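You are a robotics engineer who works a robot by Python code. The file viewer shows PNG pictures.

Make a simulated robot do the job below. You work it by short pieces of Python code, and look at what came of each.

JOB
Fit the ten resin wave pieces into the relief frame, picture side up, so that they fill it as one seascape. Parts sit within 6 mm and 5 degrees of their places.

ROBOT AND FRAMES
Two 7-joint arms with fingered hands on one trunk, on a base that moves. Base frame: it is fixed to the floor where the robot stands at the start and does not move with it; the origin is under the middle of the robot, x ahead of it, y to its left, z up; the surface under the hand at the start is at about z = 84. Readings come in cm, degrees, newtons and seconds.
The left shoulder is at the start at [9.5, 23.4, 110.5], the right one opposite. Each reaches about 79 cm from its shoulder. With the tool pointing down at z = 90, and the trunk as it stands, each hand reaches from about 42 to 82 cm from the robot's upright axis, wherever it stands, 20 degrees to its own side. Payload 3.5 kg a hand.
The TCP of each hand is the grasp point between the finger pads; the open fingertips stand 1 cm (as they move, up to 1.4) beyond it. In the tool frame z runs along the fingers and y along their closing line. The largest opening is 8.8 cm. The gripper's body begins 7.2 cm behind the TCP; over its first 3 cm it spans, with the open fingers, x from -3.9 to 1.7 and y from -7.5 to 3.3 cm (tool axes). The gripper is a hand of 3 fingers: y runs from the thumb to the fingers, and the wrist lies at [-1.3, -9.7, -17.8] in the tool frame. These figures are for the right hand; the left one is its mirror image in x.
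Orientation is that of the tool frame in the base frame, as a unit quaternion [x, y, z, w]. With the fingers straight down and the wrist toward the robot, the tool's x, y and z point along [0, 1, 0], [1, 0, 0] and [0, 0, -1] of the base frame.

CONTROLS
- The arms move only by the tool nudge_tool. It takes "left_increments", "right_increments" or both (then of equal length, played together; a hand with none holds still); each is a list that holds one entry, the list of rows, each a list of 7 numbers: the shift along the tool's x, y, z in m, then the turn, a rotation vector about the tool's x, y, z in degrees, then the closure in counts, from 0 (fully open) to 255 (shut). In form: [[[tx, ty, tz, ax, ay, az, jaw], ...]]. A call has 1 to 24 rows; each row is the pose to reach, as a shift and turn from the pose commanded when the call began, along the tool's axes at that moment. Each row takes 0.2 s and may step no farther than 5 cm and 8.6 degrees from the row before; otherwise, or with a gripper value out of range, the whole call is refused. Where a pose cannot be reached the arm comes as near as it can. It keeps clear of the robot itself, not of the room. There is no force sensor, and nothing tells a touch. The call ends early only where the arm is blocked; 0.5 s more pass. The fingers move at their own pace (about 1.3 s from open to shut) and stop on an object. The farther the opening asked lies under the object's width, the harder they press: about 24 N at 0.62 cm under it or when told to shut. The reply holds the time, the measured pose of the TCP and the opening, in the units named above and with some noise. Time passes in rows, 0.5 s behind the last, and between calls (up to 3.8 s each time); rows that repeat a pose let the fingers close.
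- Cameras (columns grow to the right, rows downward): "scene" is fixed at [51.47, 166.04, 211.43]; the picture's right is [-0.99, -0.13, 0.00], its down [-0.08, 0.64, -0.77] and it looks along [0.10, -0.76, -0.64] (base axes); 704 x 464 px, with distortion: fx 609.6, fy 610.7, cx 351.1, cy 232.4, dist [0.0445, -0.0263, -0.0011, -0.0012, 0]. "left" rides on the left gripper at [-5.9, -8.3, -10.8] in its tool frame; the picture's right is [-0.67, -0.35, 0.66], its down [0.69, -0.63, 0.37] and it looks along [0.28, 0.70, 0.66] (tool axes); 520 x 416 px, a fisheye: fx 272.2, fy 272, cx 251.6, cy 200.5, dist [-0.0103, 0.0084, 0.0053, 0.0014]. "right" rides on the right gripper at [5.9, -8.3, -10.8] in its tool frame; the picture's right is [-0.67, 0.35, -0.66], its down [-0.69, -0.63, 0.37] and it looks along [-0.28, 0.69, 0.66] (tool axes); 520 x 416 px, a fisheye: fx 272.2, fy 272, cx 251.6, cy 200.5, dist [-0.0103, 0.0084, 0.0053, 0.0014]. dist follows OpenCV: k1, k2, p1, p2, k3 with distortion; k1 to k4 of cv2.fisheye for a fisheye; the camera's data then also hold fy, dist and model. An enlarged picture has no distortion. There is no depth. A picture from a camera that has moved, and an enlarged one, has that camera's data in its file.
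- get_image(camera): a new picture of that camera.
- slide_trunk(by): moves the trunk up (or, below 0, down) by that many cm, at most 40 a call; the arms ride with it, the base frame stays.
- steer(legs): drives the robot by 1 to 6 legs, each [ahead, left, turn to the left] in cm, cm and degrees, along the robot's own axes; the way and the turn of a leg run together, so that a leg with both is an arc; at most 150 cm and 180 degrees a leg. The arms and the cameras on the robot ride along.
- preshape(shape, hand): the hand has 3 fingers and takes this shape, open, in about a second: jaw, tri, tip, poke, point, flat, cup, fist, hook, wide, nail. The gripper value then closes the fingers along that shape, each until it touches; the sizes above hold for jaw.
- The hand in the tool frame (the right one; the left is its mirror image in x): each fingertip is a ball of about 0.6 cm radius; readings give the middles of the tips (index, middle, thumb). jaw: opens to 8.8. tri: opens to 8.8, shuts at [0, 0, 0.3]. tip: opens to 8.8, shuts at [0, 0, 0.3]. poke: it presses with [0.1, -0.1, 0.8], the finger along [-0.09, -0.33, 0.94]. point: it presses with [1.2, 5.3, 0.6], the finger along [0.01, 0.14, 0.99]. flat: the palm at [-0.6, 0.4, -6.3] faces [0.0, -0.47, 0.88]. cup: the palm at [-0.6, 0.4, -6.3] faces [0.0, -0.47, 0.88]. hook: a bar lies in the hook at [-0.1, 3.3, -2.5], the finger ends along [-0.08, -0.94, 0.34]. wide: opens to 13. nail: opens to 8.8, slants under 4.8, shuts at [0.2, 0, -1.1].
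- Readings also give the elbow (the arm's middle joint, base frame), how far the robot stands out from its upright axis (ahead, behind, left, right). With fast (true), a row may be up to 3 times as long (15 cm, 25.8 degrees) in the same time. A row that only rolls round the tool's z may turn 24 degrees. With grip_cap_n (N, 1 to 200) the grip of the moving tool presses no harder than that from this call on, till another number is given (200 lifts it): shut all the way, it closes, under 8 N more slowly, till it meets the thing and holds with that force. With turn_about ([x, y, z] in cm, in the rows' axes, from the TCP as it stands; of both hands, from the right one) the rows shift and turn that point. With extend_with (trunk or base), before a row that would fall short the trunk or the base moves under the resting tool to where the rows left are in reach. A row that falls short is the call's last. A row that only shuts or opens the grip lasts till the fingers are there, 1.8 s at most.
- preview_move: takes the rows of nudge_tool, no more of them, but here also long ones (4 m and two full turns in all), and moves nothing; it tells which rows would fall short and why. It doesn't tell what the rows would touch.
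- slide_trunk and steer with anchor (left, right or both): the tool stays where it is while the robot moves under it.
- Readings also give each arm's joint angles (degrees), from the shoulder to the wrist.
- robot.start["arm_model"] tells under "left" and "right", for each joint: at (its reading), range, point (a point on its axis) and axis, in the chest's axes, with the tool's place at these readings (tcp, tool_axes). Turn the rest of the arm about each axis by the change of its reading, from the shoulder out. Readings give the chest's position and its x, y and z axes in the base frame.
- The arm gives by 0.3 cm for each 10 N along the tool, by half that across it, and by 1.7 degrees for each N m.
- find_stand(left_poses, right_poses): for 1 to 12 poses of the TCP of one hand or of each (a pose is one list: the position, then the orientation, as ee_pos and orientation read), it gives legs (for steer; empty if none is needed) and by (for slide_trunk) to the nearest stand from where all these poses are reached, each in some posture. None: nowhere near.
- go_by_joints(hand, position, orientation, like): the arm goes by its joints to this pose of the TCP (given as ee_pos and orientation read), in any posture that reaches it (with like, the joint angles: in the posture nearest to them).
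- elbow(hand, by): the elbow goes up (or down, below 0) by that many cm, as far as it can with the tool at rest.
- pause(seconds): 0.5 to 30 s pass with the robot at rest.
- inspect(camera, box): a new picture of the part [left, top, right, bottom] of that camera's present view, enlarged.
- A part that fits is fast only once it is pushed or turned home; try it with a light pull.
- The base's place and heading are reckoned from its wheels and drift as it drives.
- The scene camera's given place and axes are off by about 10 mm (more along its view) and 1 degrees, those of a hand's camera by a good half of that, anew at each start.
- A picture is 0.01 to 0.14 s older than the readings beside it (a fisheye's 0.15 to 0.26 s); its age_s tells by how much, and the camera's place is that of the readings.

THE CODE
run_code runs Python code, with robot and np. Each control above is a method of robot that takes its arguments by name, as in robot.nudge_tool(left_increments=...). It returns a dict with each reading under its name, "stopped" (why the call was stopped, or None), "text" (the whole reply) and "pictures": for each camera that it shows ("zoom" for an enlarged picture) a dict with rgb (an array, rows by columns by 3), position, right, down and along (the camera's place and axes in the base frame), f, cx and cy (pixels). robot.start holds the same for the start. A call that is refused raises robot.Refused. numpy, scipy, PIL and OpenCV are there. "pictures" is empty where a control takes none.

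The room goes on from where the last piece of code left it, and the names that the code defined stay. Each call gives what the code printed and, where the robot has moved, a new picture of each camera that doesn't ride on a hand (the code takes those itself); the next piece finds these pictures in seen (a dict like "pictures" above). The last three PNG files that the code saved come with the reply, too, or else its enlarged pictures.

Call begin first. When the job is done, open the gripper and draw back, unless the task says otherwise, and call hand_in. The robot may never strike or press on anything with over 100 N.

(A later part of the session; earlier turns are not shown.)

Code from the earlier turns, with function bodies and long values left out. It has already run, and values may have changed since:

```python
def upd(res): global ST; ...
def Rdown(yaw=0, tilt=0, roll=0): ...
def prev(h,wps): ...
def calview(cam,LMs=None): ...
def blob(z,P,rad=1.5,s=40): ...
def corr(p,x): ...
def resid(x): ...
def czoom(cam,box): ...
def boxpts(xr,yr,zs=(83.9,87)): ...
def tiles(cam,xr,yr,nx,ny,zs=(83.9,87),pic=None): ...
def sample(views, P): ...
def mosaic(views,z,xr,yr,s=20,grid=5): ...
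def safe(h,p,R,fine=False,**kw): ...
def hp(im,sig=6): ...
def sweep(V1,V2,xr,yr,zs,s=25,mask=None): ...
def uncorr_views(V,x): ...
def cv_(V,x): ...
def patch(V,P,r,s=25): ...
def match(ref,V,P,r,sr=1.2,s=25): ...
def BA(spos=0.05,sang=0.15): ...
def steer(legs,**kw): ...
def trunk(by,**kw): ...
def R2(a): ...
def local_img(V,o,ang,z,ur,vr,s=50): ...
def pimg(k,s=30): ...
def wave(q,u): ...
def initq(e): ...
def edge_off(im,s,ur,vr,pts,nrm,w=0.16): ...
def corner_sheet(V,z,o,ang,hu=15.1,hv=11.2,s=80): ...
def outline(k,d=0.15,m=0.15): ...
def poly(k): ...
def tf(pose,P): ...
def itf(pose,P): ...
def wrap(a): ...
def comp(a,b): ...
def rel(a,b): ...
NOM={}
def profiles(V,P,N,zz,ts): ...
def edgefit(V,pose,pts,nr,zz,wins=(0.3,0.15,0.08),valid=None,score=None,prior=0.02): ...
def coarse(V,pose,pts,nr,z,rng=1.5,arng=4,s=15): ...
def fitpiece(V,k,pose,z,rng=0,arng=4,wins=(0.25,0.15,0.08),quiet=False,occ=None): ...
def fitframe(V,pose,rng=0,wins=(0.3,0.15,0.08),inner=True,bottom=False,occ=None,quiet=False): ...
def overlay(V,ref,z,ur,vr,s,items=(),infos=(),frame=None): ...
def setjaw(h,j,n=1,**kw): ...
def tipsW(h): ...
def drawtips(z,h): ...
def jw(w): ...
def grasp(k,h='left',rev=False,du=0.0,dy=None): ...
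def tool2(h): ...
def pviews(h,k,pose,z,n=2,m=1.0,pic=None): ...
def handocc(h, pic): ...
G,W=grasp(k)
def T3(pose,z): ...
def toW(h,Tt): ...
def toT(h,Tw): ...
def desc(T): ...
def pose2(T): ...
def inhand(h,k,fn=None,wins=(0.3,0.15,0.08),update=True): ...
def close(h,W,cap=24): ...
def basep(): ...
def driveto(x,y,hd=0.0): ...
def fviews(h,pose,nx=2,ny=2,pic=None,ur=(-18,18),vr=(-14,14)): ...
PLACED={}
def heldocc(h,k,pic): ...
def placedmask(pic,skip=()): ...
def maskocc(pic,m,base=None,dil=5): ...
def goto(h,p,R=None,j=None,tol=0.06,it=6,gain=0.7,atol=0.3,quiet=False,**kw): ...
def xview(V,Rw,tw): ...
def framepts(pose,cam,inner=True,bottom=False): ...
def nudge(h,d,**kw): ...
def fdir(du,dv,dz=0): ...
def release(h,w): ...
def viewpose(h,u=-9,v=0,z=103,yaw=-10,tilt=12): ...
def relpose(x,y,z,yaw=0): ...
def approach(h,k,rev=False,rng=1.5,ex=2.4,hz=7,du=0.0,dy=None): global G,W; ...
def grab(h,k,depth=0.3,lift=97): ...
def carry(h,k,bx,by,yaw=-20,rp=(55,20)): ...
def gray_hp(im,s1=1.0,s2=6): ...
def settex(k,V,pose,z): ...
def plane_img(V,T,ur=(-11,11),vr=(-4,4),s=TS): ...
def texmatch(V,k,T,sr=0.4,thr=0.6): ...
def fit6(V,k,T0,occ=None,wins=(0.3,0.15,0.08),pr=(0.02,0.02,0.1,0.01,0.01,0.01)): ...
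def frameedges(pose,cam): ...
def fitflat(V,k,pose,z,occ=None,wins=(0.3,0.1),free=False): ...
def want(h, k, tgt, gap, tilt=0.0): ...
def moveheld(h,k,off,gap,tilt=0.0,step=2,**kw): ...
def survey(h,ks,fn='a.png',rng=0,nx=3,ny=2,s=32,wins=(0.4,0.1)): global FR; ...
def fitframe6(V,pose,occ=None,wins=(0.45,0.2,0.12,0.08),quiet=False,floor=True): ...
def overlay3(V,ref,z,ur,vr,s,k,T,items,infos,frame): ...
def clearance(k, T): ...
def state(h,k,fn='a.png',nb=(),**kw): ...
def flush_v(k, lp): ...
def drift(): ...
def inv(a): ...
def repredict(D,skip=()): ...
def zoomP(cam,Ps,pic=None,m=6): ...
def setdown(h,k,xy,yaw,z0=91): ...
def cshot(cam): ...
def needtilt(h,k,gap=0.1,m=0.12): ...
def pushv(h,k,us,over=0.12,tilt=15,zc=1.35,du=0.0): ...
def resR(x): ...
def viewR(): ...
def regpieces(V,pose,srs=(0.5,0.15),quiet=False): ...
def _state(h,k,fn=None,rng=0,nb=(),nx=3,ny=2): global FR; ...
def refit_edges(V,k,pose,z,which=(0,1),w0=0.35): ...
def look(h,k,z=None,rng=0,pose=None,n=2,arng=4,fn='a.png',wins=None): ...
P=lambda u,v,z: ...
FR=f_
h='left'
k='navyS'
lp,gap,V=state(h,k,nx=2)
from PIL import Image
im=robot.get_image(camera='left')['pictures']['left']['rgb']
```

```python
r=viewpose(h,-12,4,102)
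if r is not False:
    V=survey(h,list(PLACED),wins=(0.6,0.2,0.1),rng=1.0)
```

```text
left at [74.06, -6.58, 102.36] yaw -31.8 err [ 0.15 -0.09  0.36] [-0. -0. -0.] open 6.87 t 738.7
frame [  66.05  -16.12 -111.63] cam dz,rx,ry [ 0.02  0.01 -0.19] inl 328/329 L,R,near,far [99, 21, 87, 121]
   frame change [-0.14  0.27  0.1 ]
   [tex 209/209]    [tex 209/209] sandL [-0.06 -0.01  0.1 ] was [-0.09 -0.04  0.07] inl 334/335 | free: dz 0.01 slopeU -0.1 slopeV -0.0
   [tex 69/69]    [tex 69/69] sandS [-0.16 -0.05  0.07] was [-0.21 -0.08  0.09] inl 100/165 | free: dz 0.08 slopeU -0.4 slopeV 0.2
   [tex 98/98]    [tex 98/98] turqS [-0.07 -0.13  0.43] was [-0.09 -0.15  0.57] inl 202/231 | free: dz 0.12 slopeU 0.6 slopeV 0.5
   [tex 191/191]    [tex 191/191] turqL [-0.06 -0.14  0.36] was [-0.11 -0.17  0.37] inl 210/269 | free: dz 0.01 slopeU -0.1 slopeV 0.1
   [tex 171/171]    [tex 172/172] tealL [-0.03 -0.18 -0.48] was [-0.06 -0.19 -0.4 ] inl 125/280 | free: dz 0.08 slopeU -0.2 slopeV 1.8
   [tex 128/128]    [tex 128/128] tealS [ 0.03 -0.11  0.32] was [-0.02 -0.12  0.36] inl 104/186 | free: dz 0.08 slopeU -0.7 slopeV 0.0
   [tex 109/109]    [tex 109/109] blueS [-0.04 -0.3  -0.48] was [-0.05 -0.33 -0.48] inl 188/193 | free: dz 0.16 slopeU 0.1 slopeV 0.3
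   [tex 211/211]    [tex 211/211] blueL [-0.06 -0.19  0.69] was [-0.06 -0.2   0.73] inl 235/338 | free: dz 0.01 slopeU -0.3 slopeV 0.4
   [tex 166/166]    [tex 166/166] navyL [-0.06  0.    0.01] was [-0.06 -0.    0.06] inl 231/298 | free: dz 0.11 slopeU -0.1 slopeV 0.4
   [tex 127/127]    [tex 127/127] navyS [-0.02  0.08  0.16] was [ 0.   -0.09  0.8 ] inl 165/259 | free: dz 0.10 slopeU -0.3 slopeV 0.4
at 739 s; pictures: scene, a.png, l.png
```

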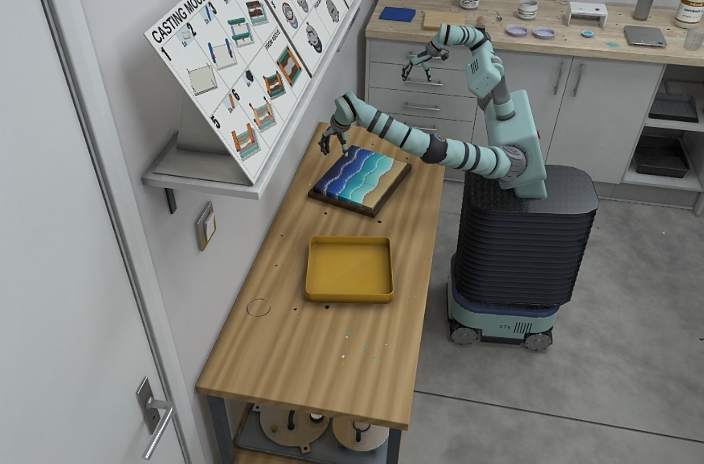

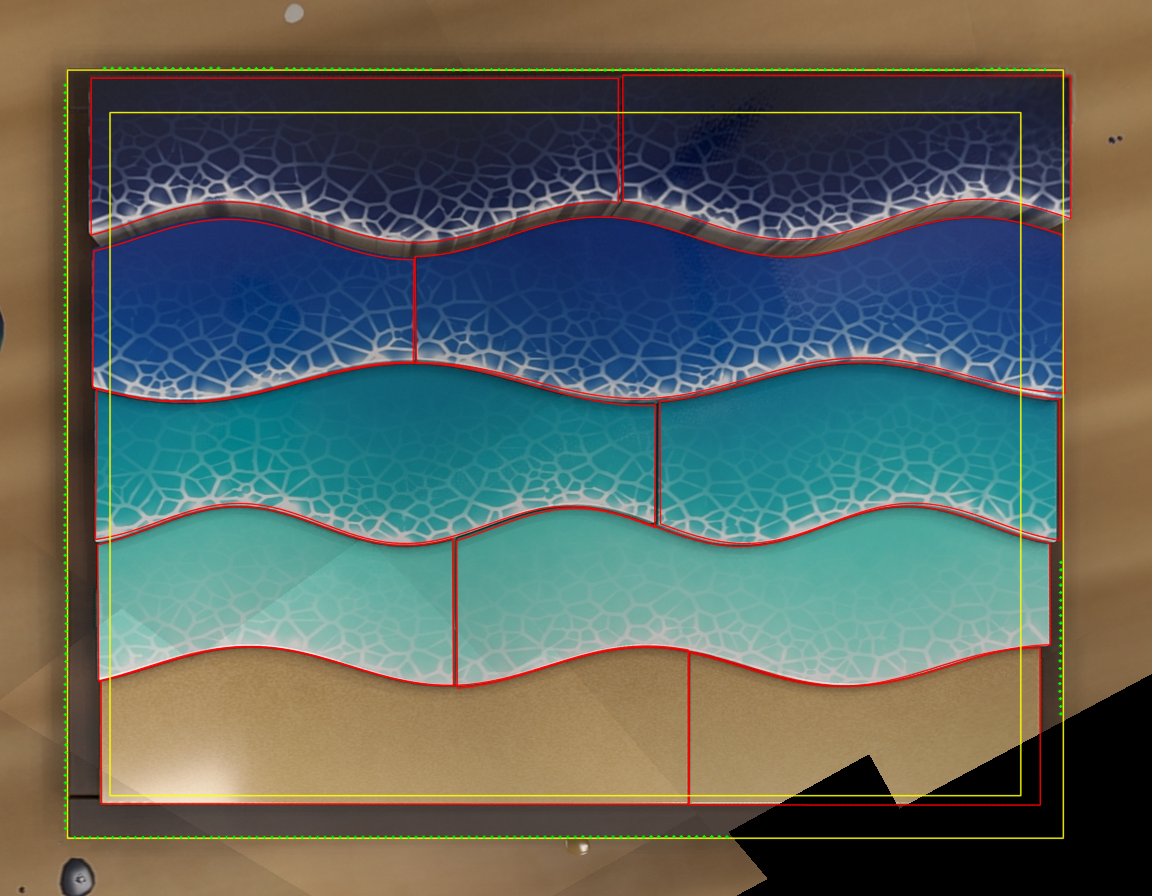

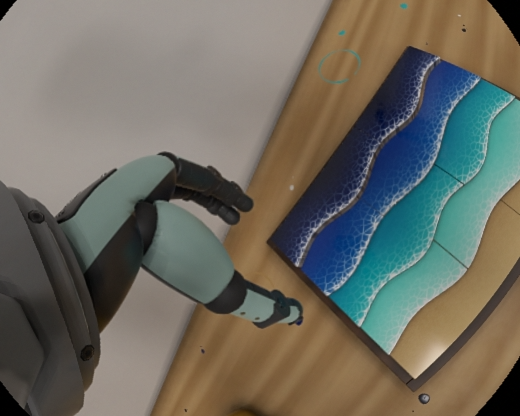

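```python
setjaw('left',0)
r=safe('left',*relpose(48,30,104,0))
print(prev('right',[( [*tf(FR,np.array([12,-2.])),102],Rdown(FR[2]+90+15,12))]))
```

```text
left at [50.93, -4.92, 103.58] yaw -0.5 err [-0.48  0.02 -0.42] [-0.1 -0.1  0.1] open 8.23 t 746.7
every row is in reach
right fingertips at the last pose, as now bent (base frame): [[64.5, -26.4, 100.7], [64.4, -27.8, 100.6], [54.9, -25.8, 103.0]]
at 747 s; pictures: scene
```

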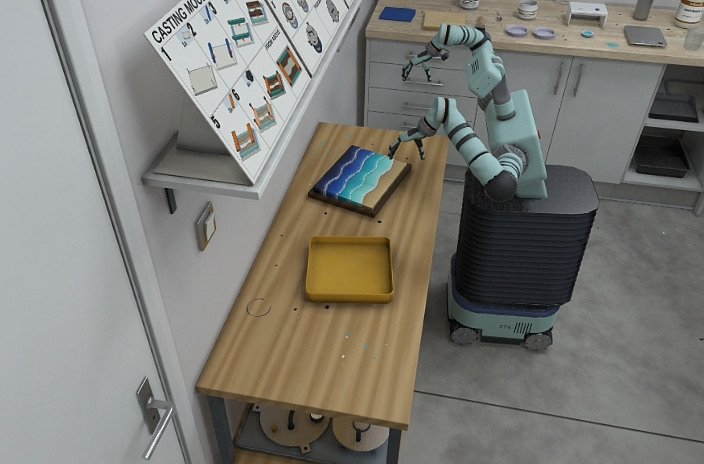

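```python
safe('left',*relpose(46,36,104,10))
r=viewpose('right',14,2,102,yaw=15,tilt=12)
if r is not False:
    P0={k_:v_.copy() for k_,v_ in PLACED.items()}
    V=survey('right',list(PLACED),wins=(0.6,0.2,0.1),rng=1.5)
```

```text
left at [49.52, 1.1, 104.03] yaw 9.5 err [0.05 0.02 0.03] [ 0.  -0.2  0.1] open 8.23 t 747.7
right at [63.0, -29.69, 102.11] yaw -6.7 err [0.25 0.18 0.11] [-0.2  0.2 -0. ] open 8.23 t 750.4
frame [  65.95  -15.85 -111.49] cam dz,rx,ry [ 0.07  0.02 -0.02] inl 113/113 L,R,near,far [0, 62, 50, 1]
   frame change [-0.21 -0.19  0.15]
   [tex 135/135]    [tex 135/135] sandL [ 0.05 -0.    0.12] was [-0.06 -0.01  0.1 ] inl 169/215 | free: dz 0.11 slopeU -0.2 slopeV 0.3
   [tex 97/97]    [tex 97/97] sandS [-0.08 -0.05  0.06] was [-0.16 -0.05  0.07] inl 150/247 | free: dz -0.03 slopeU 0.0 slopeV -0.4
   [tex 101/101]    [tex 101/101] turqS [ 0.07 -0.13  0.48] was [-0.07 -0.13  0.43] inl 185/198 | free: dz 0.19 slopeU -0.1 slopeV 0.2
   [tex 168/168]    [tex 168/168] turqL [-0.01 -0.13  0.35] was [-0.06 -0.14  0.36] inl 233/309 | free: dz 0.04 slopeU -0.2 slopeV 0.3
   [tex 170/170]    [tex 171/171] tealL [ 0.06 -0.19 -0.52] was [-0.03 -0.18 -0.48] inl 141/258 | free: dz 0.18 slopeU -0.1 slopeV 0.2
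   [tex 132/132]    [tex 132/132] tealS [ 0.   -0.11  0.28] was [ 0.03 -0.11  0.32] inl 106/192 | free: dz -0.06 slopeU -0.4 slopeV 1.1
   [tex 106/106]    [tex 106/106] blueS [ 0.07 -0.33 -0.55] was [-0.04 -0.3  -0.48] inl 151/190 | free: dz 0.25 slopeU -0.1 slopeV -0.0
   [tex 213/213]    [tex 213/213] blueL [-0.1  -0.18  0.61] was [-0.06 -0.19  0.69] inl 172/340 | free: dz -0.00 slopeU -0.3 slopeV 0.3
   [tex 165/165]    [tex 165/165] navyL [-0.03 -0.02 -0.1 ] was [-0.06  0.    0.01] inl 127/296 | free: dz 0.14 slopeU -0.3 slopeV -0.1
   [tex 136/136]    [tex 136/136] navyS [-0.06  0.09  0.05] was [-0.02  0.08  0.16] inl 36/253 | free: dz 0.04 slopeU -0.3 slopeV -0.3
at 751 s; pictures: scene, a.png, l.png
```

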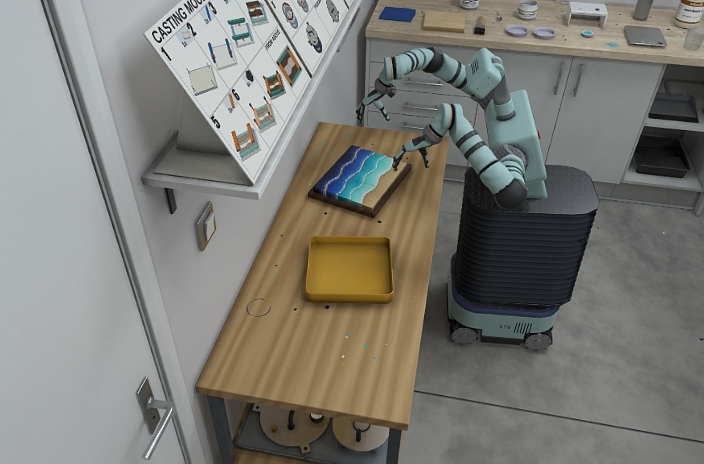

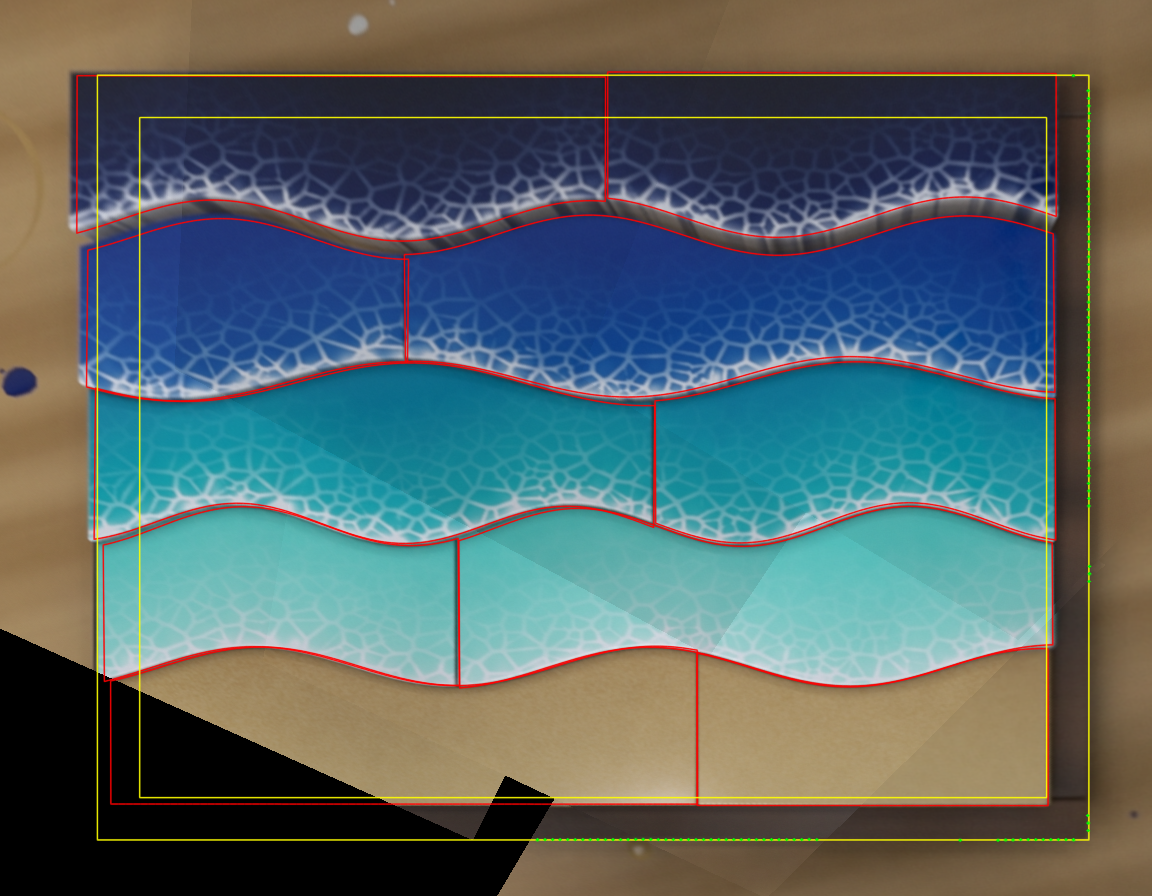

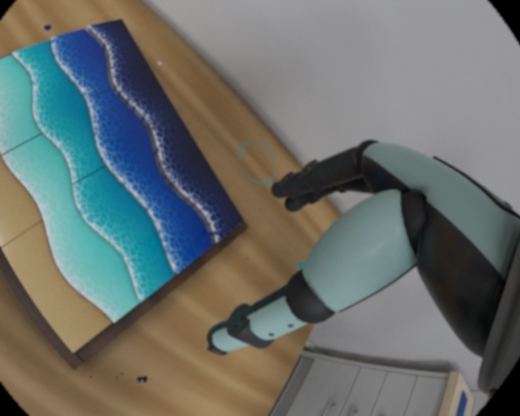

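```python
safe('right',*relpose(45,-28,106,0))
safe('left',*relpose(44,32,108,10))
upd(robot.pause(seconds=2))
z=robot.inspect(camera='scene',box=[280,110,460,320])['pictures']['zoom']['rgb']
Image.fromarray(z).save('z.png')
for k_ in P0: print(k_,((P0[k_]+PLACED[k_])/2-NOM[k_]).round(2))
```

```text
right at [48.0, -63.23, 105.97] yaw -0.6 err [ 0.2  -0.32 -0.03] [ 0.5 -0.3 -0. ] open 8.23 t 753.3
left at [47.54, -2.83, 107.92] yaw 9.5 err [ 0.11  0.08 -0.08] [ 0.  -0.2  0.1] open 8.23 t 754.7
sandL [-0.01 -0.01  0.11]
sandS [-0.12 -0.05  0.06]
turqS [ 0.   -0.13  0.46]
turqL [-0.03 -0.13  0.36]
tealL [ 0.01 -0.19 -0.5 ]
tealS [ 0.02 -0.11  0.3 ]
blueS [ 0.01 -0.32 -0.52]
blueL [-0.08 -0.19  0.65]
navyL [-0.04 -0.01 -0.04]
navyS [-0.04  0.08  0.1 ]
at 757 s; pictures: scene, z.png
```

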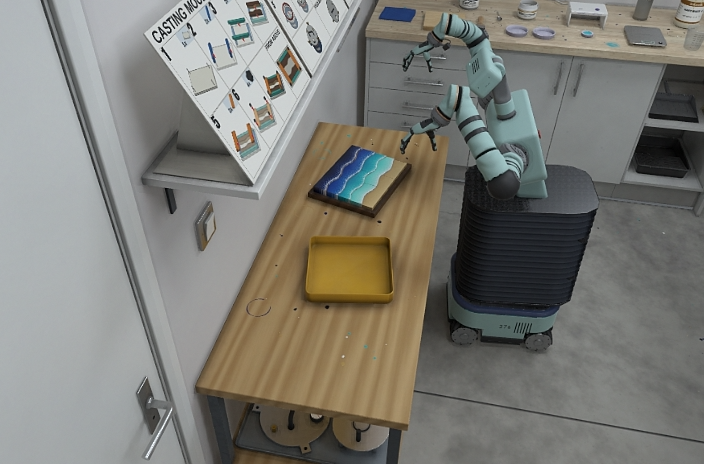

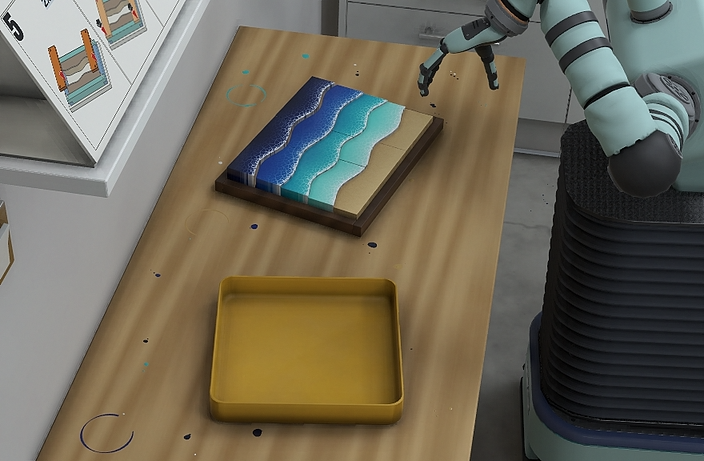

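Request:
hand_in()

```text
Handed in.
```

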